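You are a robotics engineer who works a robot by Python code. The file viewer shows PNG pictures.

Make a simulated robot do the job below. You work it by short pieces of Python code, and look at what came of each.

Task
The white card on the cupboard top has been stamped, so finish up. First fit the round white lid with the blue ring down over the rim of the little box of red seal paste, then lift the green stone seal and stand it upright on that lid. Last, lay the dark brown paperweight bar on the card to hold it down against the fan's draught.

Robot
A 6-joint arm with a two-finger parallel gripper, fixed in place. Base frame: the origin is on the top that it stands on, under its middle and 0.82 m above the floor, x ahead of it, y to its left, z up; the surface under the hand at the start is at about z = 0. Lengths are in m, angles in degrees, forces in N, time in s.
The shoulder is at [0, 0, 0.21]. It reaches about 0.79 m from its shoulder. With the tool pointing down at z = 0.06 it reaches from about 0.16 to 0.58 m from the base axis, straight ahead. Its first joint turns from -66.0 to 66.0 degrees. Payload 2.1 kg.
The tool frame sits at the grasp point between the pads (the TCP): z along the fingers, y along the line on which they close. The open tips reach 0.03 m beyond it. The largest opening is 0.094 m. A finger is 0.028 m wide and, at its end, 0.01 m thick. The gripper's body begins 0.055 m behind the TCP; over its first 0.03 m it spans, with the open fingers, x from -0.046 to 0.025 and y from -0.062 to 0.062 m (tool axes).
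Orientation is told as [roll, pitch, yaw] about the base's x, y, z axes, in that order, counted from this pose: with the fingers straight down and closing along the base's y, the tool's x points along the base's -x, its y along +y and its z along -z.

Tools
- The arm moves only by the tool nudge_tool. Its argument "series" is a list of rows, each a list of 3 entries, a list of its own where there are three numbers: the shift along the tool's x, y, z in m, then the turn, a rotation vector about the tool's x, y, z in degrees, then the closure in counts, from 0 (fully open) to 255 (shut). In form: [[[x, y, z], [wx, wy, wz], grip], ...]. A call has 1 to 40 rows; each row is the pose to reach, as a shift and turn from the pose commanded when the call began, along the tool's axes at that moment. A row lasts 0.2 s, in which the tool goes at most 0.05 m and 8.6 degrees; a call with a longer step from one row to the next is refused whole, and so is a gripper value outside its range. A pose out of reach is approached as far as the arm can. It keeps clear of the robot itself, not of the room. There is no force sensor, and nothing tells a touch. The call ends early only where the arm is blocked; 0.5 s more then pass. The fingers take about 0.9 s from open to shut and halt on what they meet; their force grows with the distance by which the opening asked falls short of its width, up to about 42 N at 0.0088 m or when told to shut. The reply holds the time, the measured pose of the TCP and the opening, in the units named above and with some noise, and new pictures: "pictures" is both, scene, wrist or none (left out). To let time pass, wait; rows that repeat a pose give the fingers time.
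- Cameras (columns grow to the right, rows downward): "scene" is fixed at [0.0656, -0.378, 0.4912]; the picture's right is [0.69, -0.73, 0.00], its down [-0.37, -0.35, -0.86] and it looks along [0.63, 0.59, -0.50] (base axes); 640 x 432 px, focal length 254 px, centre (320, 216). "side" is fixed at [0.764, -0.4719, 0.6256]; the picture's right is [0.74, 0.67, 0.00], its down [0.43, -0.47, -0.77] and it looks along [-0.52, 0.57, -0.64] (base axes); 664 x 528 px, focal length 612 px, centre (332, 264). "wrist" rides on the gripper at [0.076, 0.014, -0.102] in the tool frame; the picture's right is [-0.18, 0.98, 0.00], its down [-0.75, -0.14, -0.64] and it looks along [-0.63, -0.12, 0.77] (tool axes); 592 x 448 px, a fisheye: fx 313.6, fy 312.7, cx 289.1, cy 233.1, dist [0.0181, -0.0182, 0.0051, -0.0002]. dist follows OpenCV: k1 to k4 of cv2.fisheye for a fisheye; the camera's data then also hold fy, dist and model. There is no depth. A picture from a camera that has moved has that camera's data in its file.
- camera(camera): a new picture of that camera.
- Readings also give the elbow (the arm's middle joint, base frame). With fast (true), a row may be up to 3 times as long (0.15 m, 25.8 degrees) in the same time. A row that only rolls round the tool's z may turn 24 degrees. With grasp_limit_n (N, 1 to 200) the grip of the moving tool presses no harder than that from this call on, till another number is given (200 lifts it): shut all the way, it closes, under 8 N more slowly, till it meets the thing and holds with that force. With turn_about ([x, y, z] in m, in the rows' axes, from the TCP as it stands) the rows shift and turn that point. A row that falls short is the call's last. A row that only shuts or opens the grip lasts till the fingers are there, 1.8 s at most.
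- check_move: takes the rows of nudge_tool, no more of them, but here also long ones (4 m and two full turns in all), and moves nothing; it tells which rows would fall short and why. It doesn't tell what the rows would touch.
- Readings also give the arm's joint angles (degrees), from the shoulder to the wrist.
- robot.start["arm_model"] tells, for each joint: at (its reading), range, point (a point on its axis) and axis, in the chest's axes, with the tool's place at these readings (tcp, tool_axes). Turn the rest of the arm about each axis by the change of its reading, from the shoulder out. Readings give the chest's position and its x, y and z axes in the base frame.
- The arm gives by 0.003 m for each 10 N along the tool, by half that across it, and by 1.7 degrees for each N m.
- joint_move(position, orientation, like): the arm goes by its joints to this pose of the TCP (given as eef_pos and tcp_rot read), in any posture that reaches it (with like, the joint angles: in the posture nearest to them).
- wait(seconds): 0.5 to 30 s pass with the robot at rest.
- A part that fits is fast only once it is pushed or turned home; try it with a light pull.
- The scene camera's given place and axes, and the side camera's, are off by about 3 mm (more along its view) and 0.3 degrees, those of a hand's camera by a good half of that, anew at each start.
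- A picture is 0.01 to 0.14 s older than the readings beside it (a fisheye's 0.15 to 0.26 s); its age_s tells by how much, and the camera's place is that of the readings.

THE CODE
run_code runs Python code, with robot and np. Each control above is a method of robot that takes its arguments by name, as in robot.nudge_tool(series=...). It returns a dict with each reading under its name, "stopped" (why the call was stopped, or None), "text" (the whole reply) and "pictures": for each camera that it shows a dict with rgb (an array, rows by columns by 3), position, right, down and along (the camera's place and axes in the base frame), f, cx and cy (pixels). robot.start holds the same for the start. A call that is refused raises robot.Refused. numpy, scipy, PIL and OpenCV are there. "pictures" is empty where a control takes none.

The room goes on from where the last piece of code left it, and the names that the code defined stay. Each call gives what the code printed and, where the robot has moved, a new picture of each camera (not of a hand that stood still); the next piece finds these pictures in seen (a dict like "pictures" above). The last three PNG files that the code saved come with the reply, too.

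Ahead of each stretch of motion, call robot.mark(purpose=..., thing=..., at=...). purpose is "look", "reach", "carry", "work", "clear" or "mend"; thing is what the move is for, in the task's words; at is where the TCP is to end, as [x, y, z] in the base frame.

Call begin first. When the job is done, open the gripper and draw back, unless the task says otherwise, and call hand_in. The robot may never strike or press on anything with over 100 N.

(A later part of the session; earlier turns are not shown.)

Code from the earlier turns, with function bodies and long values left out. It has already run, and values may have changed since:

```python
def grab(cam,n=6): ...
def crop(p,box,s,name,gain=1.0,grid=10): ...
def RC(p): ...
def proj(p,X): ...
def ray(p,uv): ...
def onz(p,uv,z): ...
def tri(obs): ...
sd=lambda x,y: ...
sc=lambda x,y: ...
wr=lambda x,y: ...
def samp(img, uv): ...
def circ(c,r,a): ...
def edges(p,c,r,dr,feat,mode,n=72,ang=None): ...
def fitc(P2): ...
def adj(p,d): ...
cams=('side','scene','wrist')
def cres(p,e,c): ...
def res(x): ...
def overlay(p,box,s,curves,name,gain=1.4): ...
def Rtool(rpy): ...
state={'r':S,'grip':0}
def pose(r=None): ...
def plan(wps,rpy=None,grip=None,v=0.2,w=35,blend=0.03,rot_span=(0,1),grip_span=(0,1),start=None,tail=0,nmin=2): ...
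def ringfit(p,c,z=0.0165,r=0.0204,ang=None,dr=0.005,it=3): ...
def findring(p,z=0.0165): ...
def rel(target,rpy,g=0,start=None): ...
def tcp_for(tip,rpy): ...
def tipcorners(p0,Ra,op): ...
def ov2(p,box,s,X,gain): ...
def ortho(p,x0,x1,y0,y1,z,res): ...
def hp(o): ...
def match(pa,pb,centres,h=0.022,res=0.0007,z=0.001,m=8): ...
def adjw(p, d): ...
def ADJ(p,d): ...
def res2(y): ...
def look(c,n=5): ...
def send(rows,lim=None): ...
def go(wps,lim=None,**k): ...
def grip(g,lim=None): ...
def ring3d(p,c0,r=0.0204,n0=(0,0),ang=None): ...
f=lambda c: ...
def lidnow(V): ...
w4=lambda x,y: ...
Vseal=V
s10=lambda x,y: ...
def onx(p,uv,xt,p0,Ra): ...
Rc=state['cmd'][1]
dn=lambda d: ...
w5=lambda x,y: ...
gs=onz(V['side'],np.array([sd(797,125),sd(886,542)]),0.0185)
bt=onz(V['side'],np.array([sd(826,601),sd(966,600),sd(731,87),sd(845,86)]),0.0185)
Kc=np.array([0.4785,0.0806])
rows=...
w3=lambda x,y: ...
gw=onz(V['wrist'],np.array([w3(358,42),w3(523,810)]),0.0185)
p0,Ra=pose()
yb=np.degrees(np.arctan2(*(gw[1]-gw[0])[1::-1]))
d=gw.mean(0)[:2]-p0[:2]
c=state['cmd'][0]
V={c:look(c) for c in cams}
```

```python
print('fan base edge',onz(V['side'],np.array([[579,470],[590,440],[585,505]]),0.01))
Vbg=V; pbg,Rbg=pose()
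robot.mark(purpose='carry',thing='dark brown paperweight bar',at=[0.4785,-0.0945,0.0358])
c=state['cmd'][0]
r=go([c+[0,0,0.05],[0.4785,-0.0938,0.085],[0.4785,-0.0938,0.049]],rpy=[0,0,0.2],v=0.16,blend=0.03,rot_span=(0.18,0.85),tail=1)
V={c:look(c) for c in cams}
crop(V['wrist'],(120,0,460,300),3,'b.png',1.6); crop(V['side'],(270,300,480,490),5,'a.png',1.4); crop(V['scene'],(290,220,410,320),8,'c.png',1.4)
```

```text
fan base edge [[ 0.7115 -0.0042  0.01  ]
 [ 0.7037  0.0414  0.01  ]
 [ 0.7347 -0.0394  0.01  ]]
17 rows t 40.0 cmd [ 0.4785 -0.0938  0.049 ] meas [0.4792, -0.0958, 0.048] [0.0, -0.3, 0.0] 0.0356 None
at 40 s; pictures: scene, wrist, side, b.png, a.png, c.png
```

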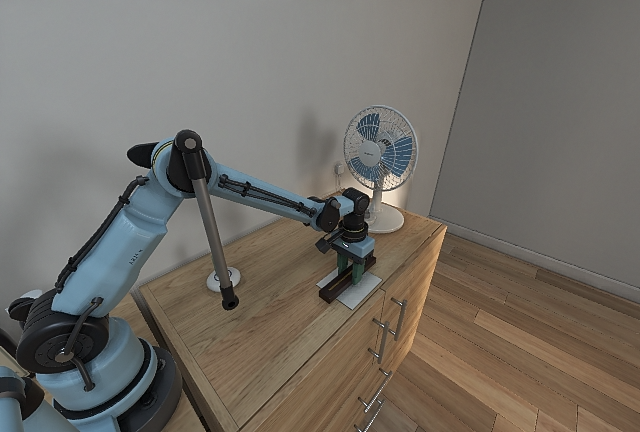

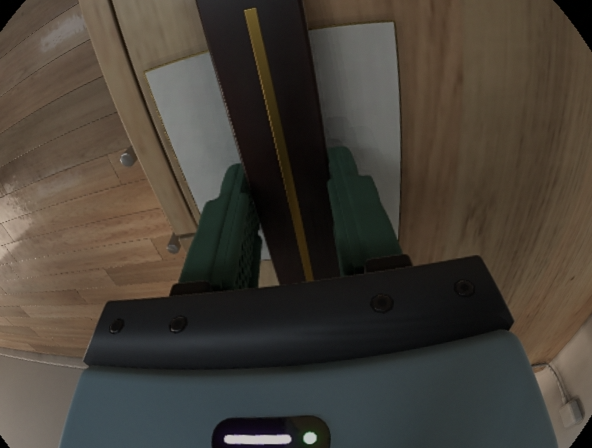

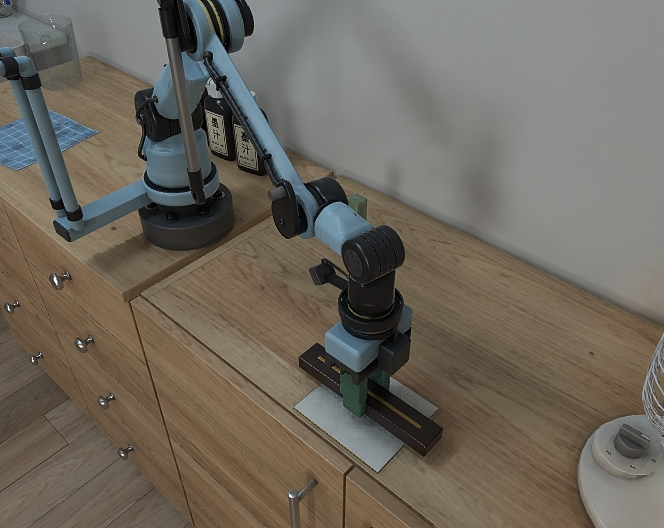

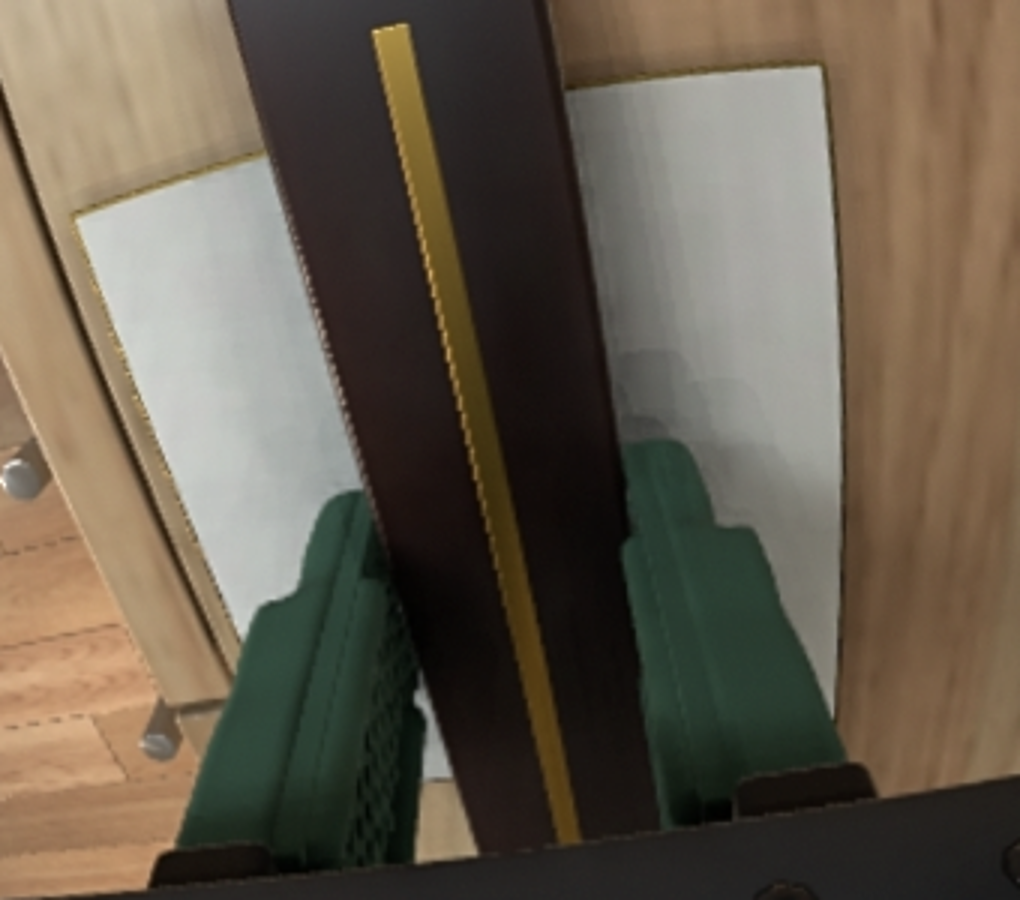

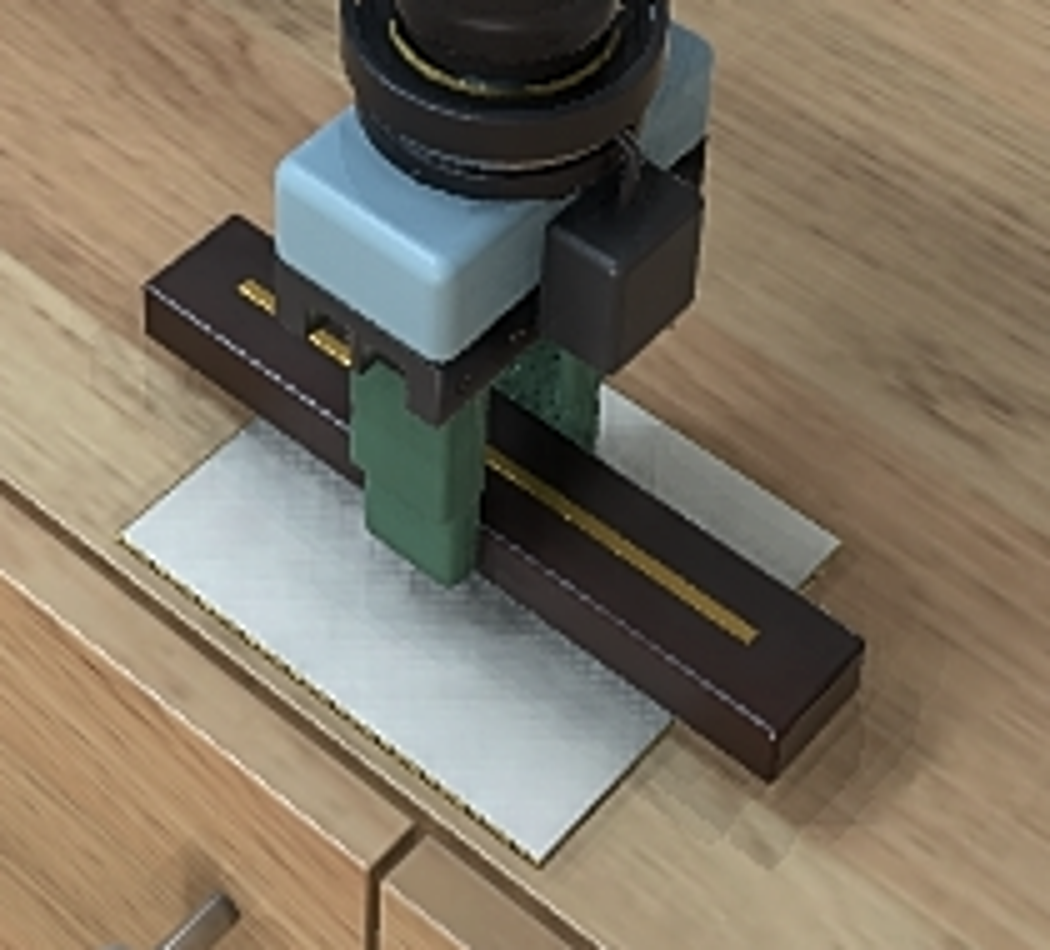

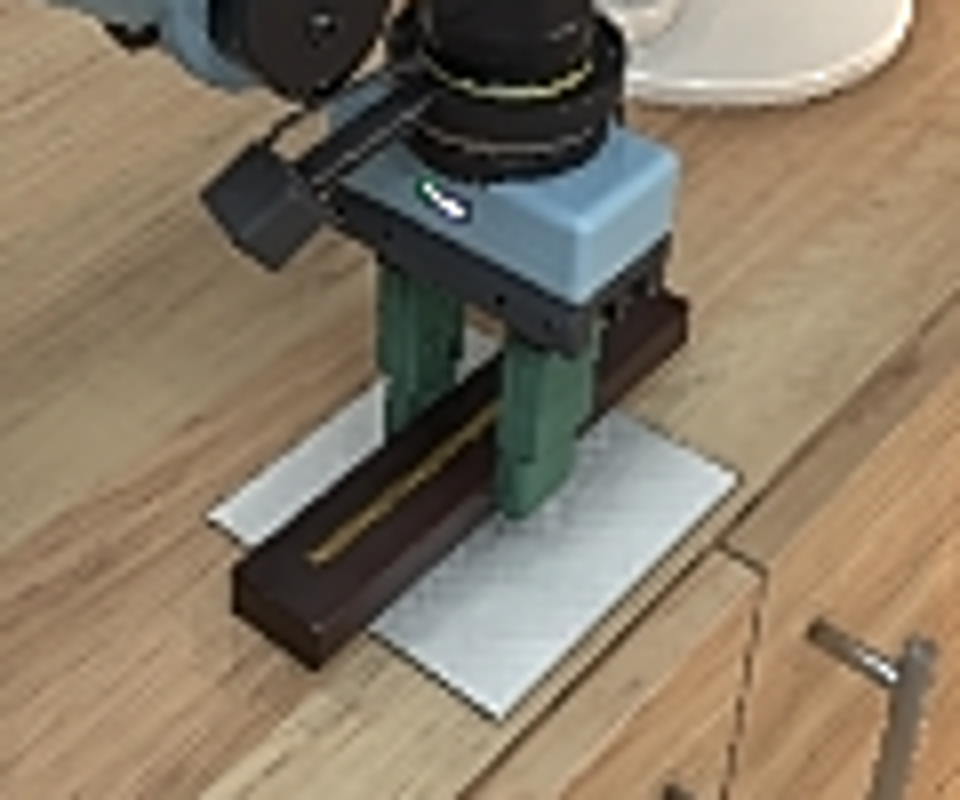

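```python
c=state['cmd'][0]
r=go([[c[0],c[1]+0.0003,0.0350]],v=0.022,tail=1)
V={c:look(c) for c in cams}
crop(V['side'],(270,300,480,490),5,'a.png',1.4)
```

```text
6 rows t 41.3 cmd [ 0.4785 -0.0935  0.035 ] meas [0.4779, -0.095, 0.0366] [0.1, 0.1, 0.0] 0.0356 None
at 41 s; pictures: scene, wrist, side, a.png
```

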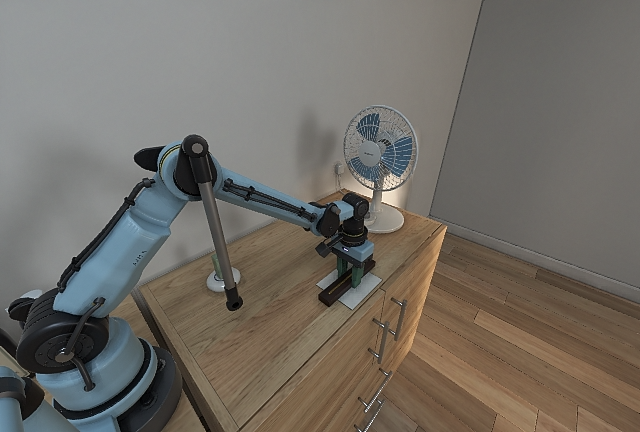

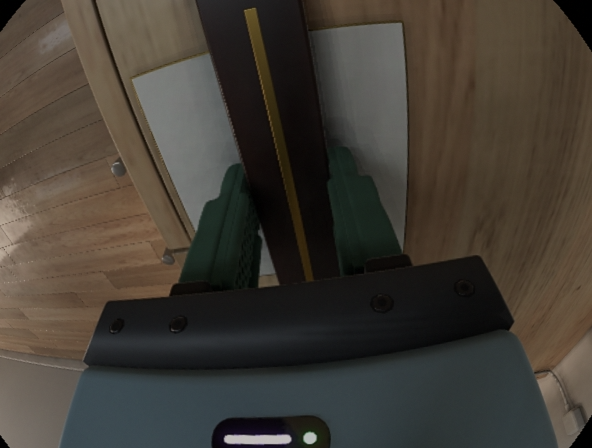

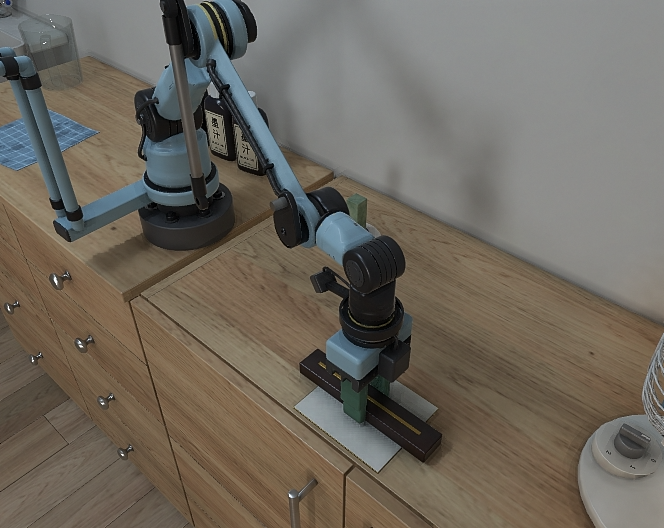

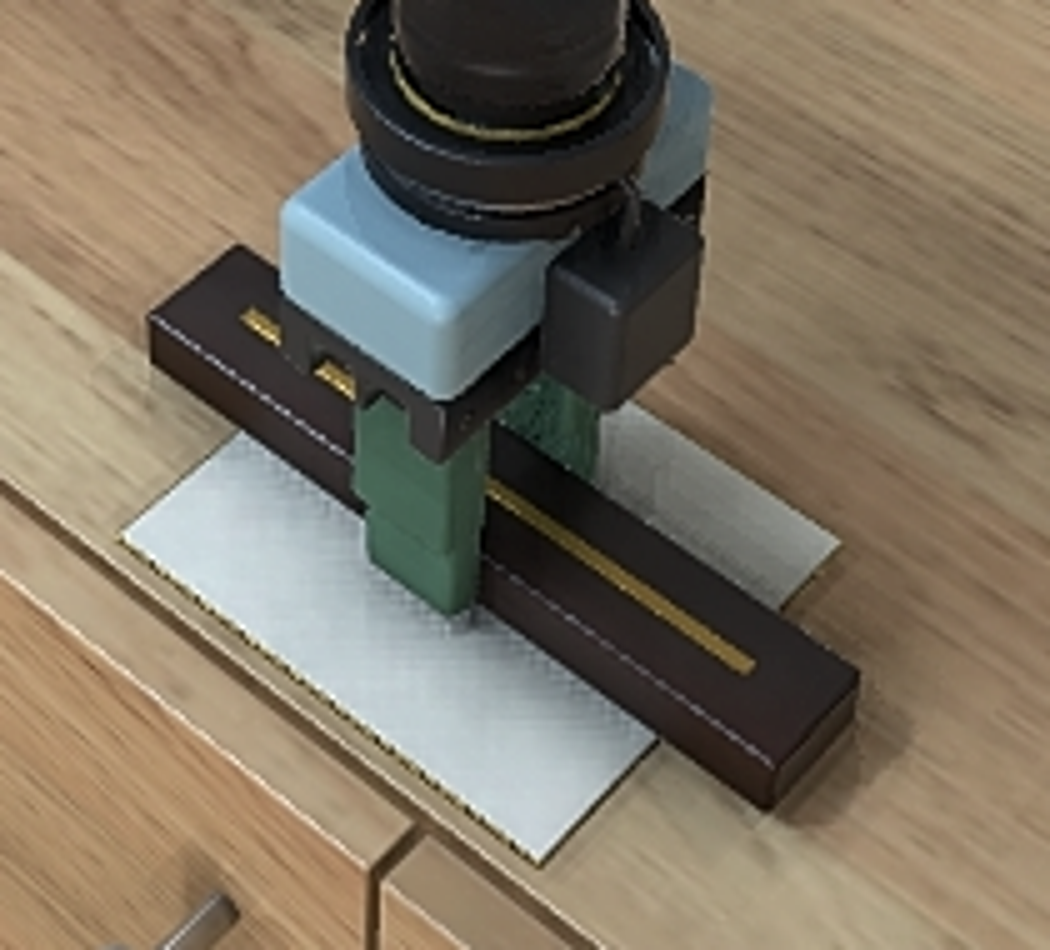

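```python
robot.mark(purpose='clear',thing='dark brown paperweight bar',at=[0.44,-0.094,0.20])
Rc=state['cmd'][1]; up=list(map(float,Rc.T@np.array([0,0,0.002])))
r=send([[up,[0,0,0],255],[up,[0,0,0],90]])
assert r['opening']>0.05
c=state['cmd'][0]
r=go([c+[0,0,0.08],[0.44,-0.094,0.20]],grip=0,v=0.18,blend=0.04,grip_span=(0.1,0.7),tail=1)
V={c:look(c) for c in cams}
crop(V['side'],(270,300,480,490),5,'a.png',1.4); crop(V['scene'],(190,225,400,345),6,'c.png',1.4); crop(V['side'],(300,170,420,280),8,'b.png',1.5)
```

```text
2 rows t 42.4 cmd [ 0.4785 -0.0935  0.037 ] meas [0.4783, -0.0953, 0.0383] [0.2, 0.1, 0.0] 0.0603 None
9 rows t 44.4 cmd [ 0.44  -0.094  0.2  ] meas [0.4419, -0.095, 0.2009] [0.2, 0.1, 0.0] 0.0923 None
at 44 s; pictures: scene, wrist, side, a.png, c.png, b.png
```

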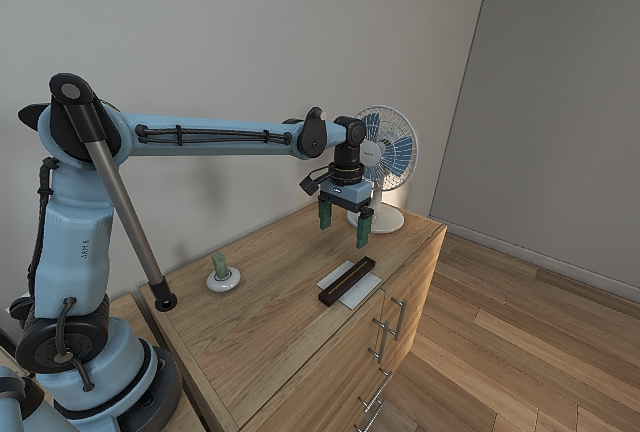

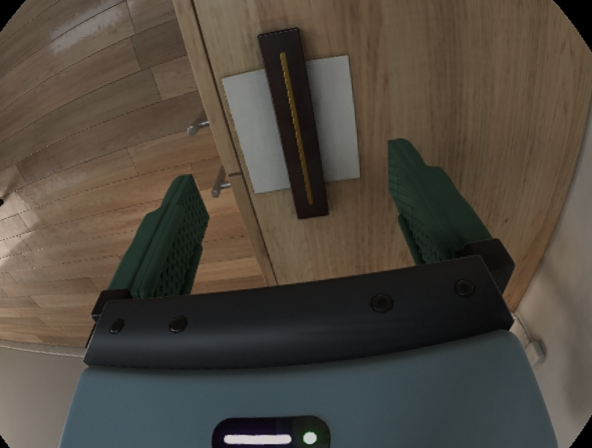

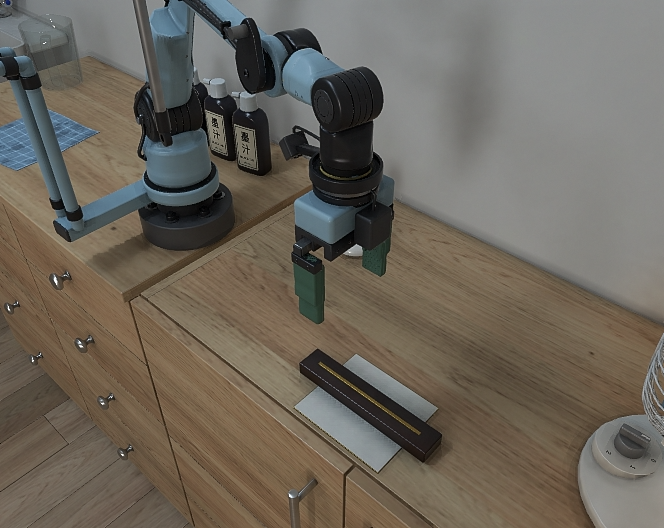

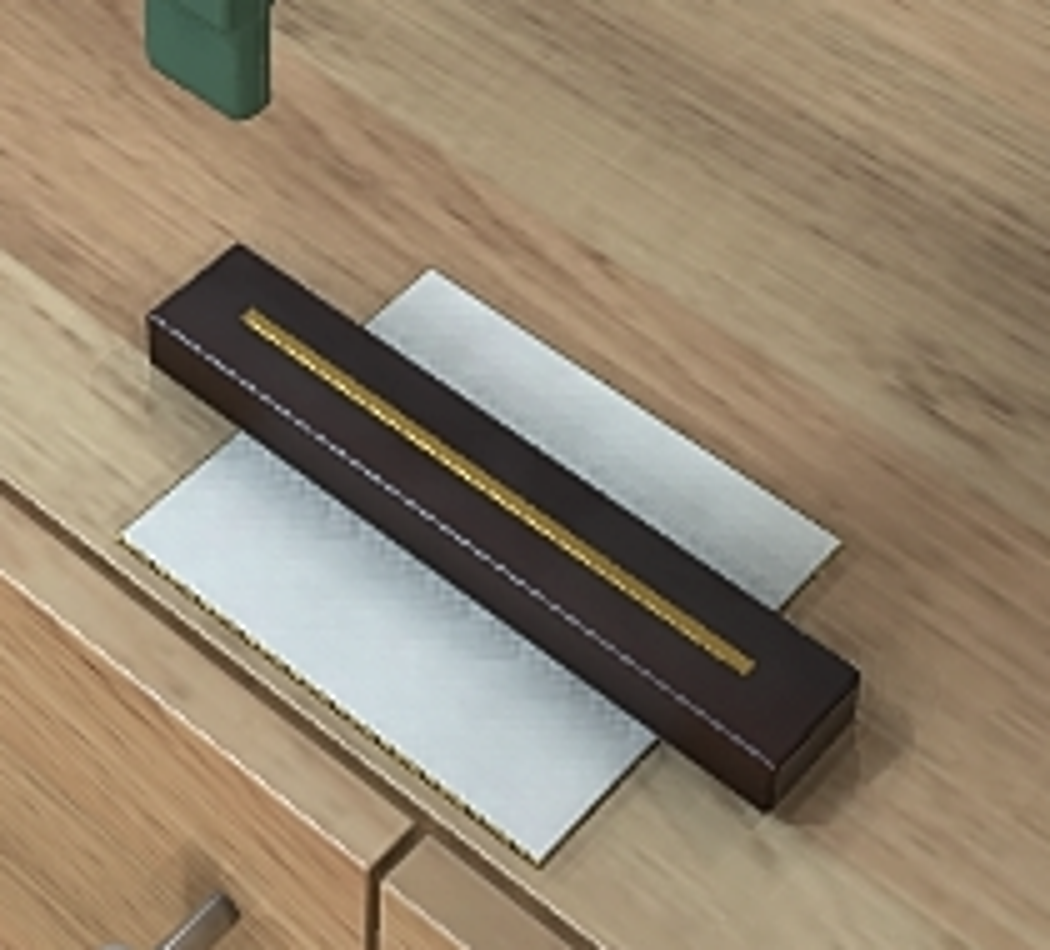

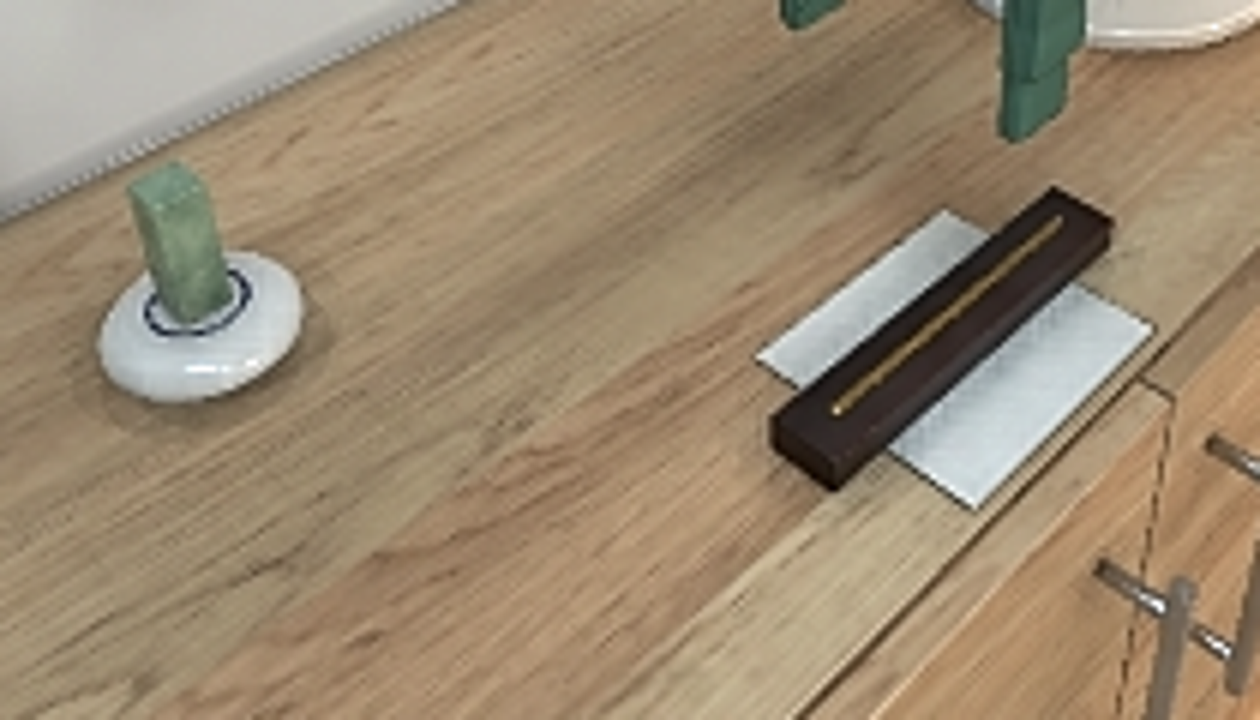

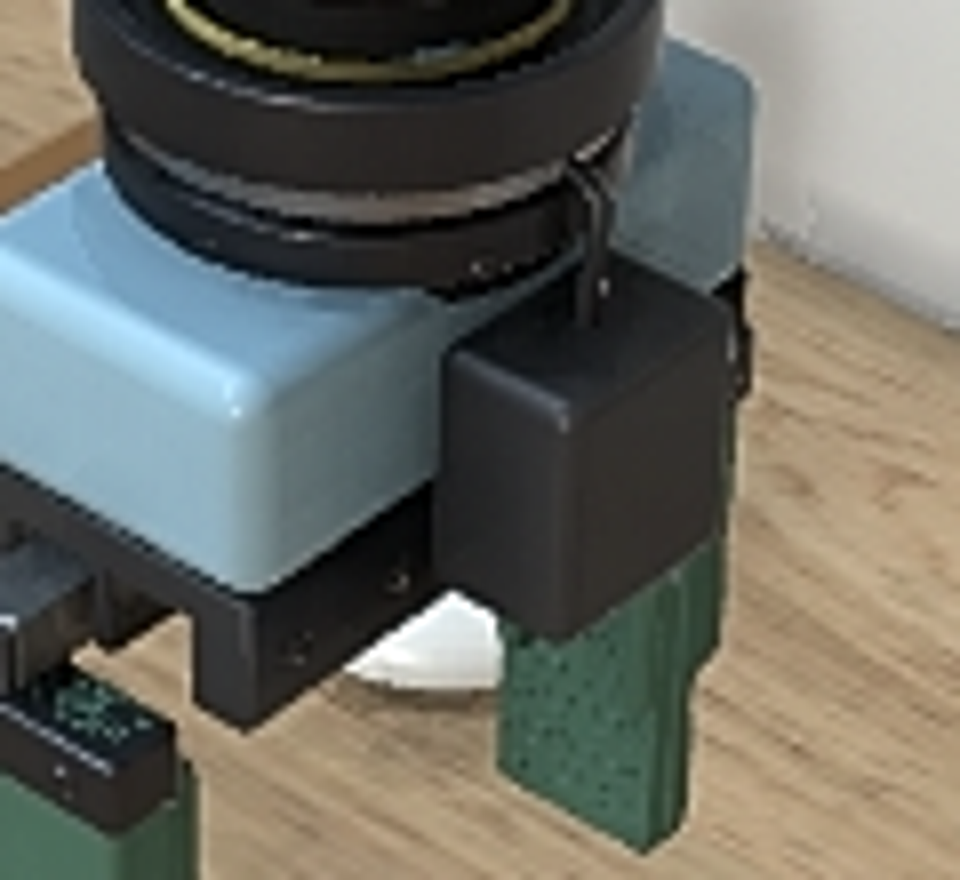

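Request:
hand_in()

```text
Handed in.
```

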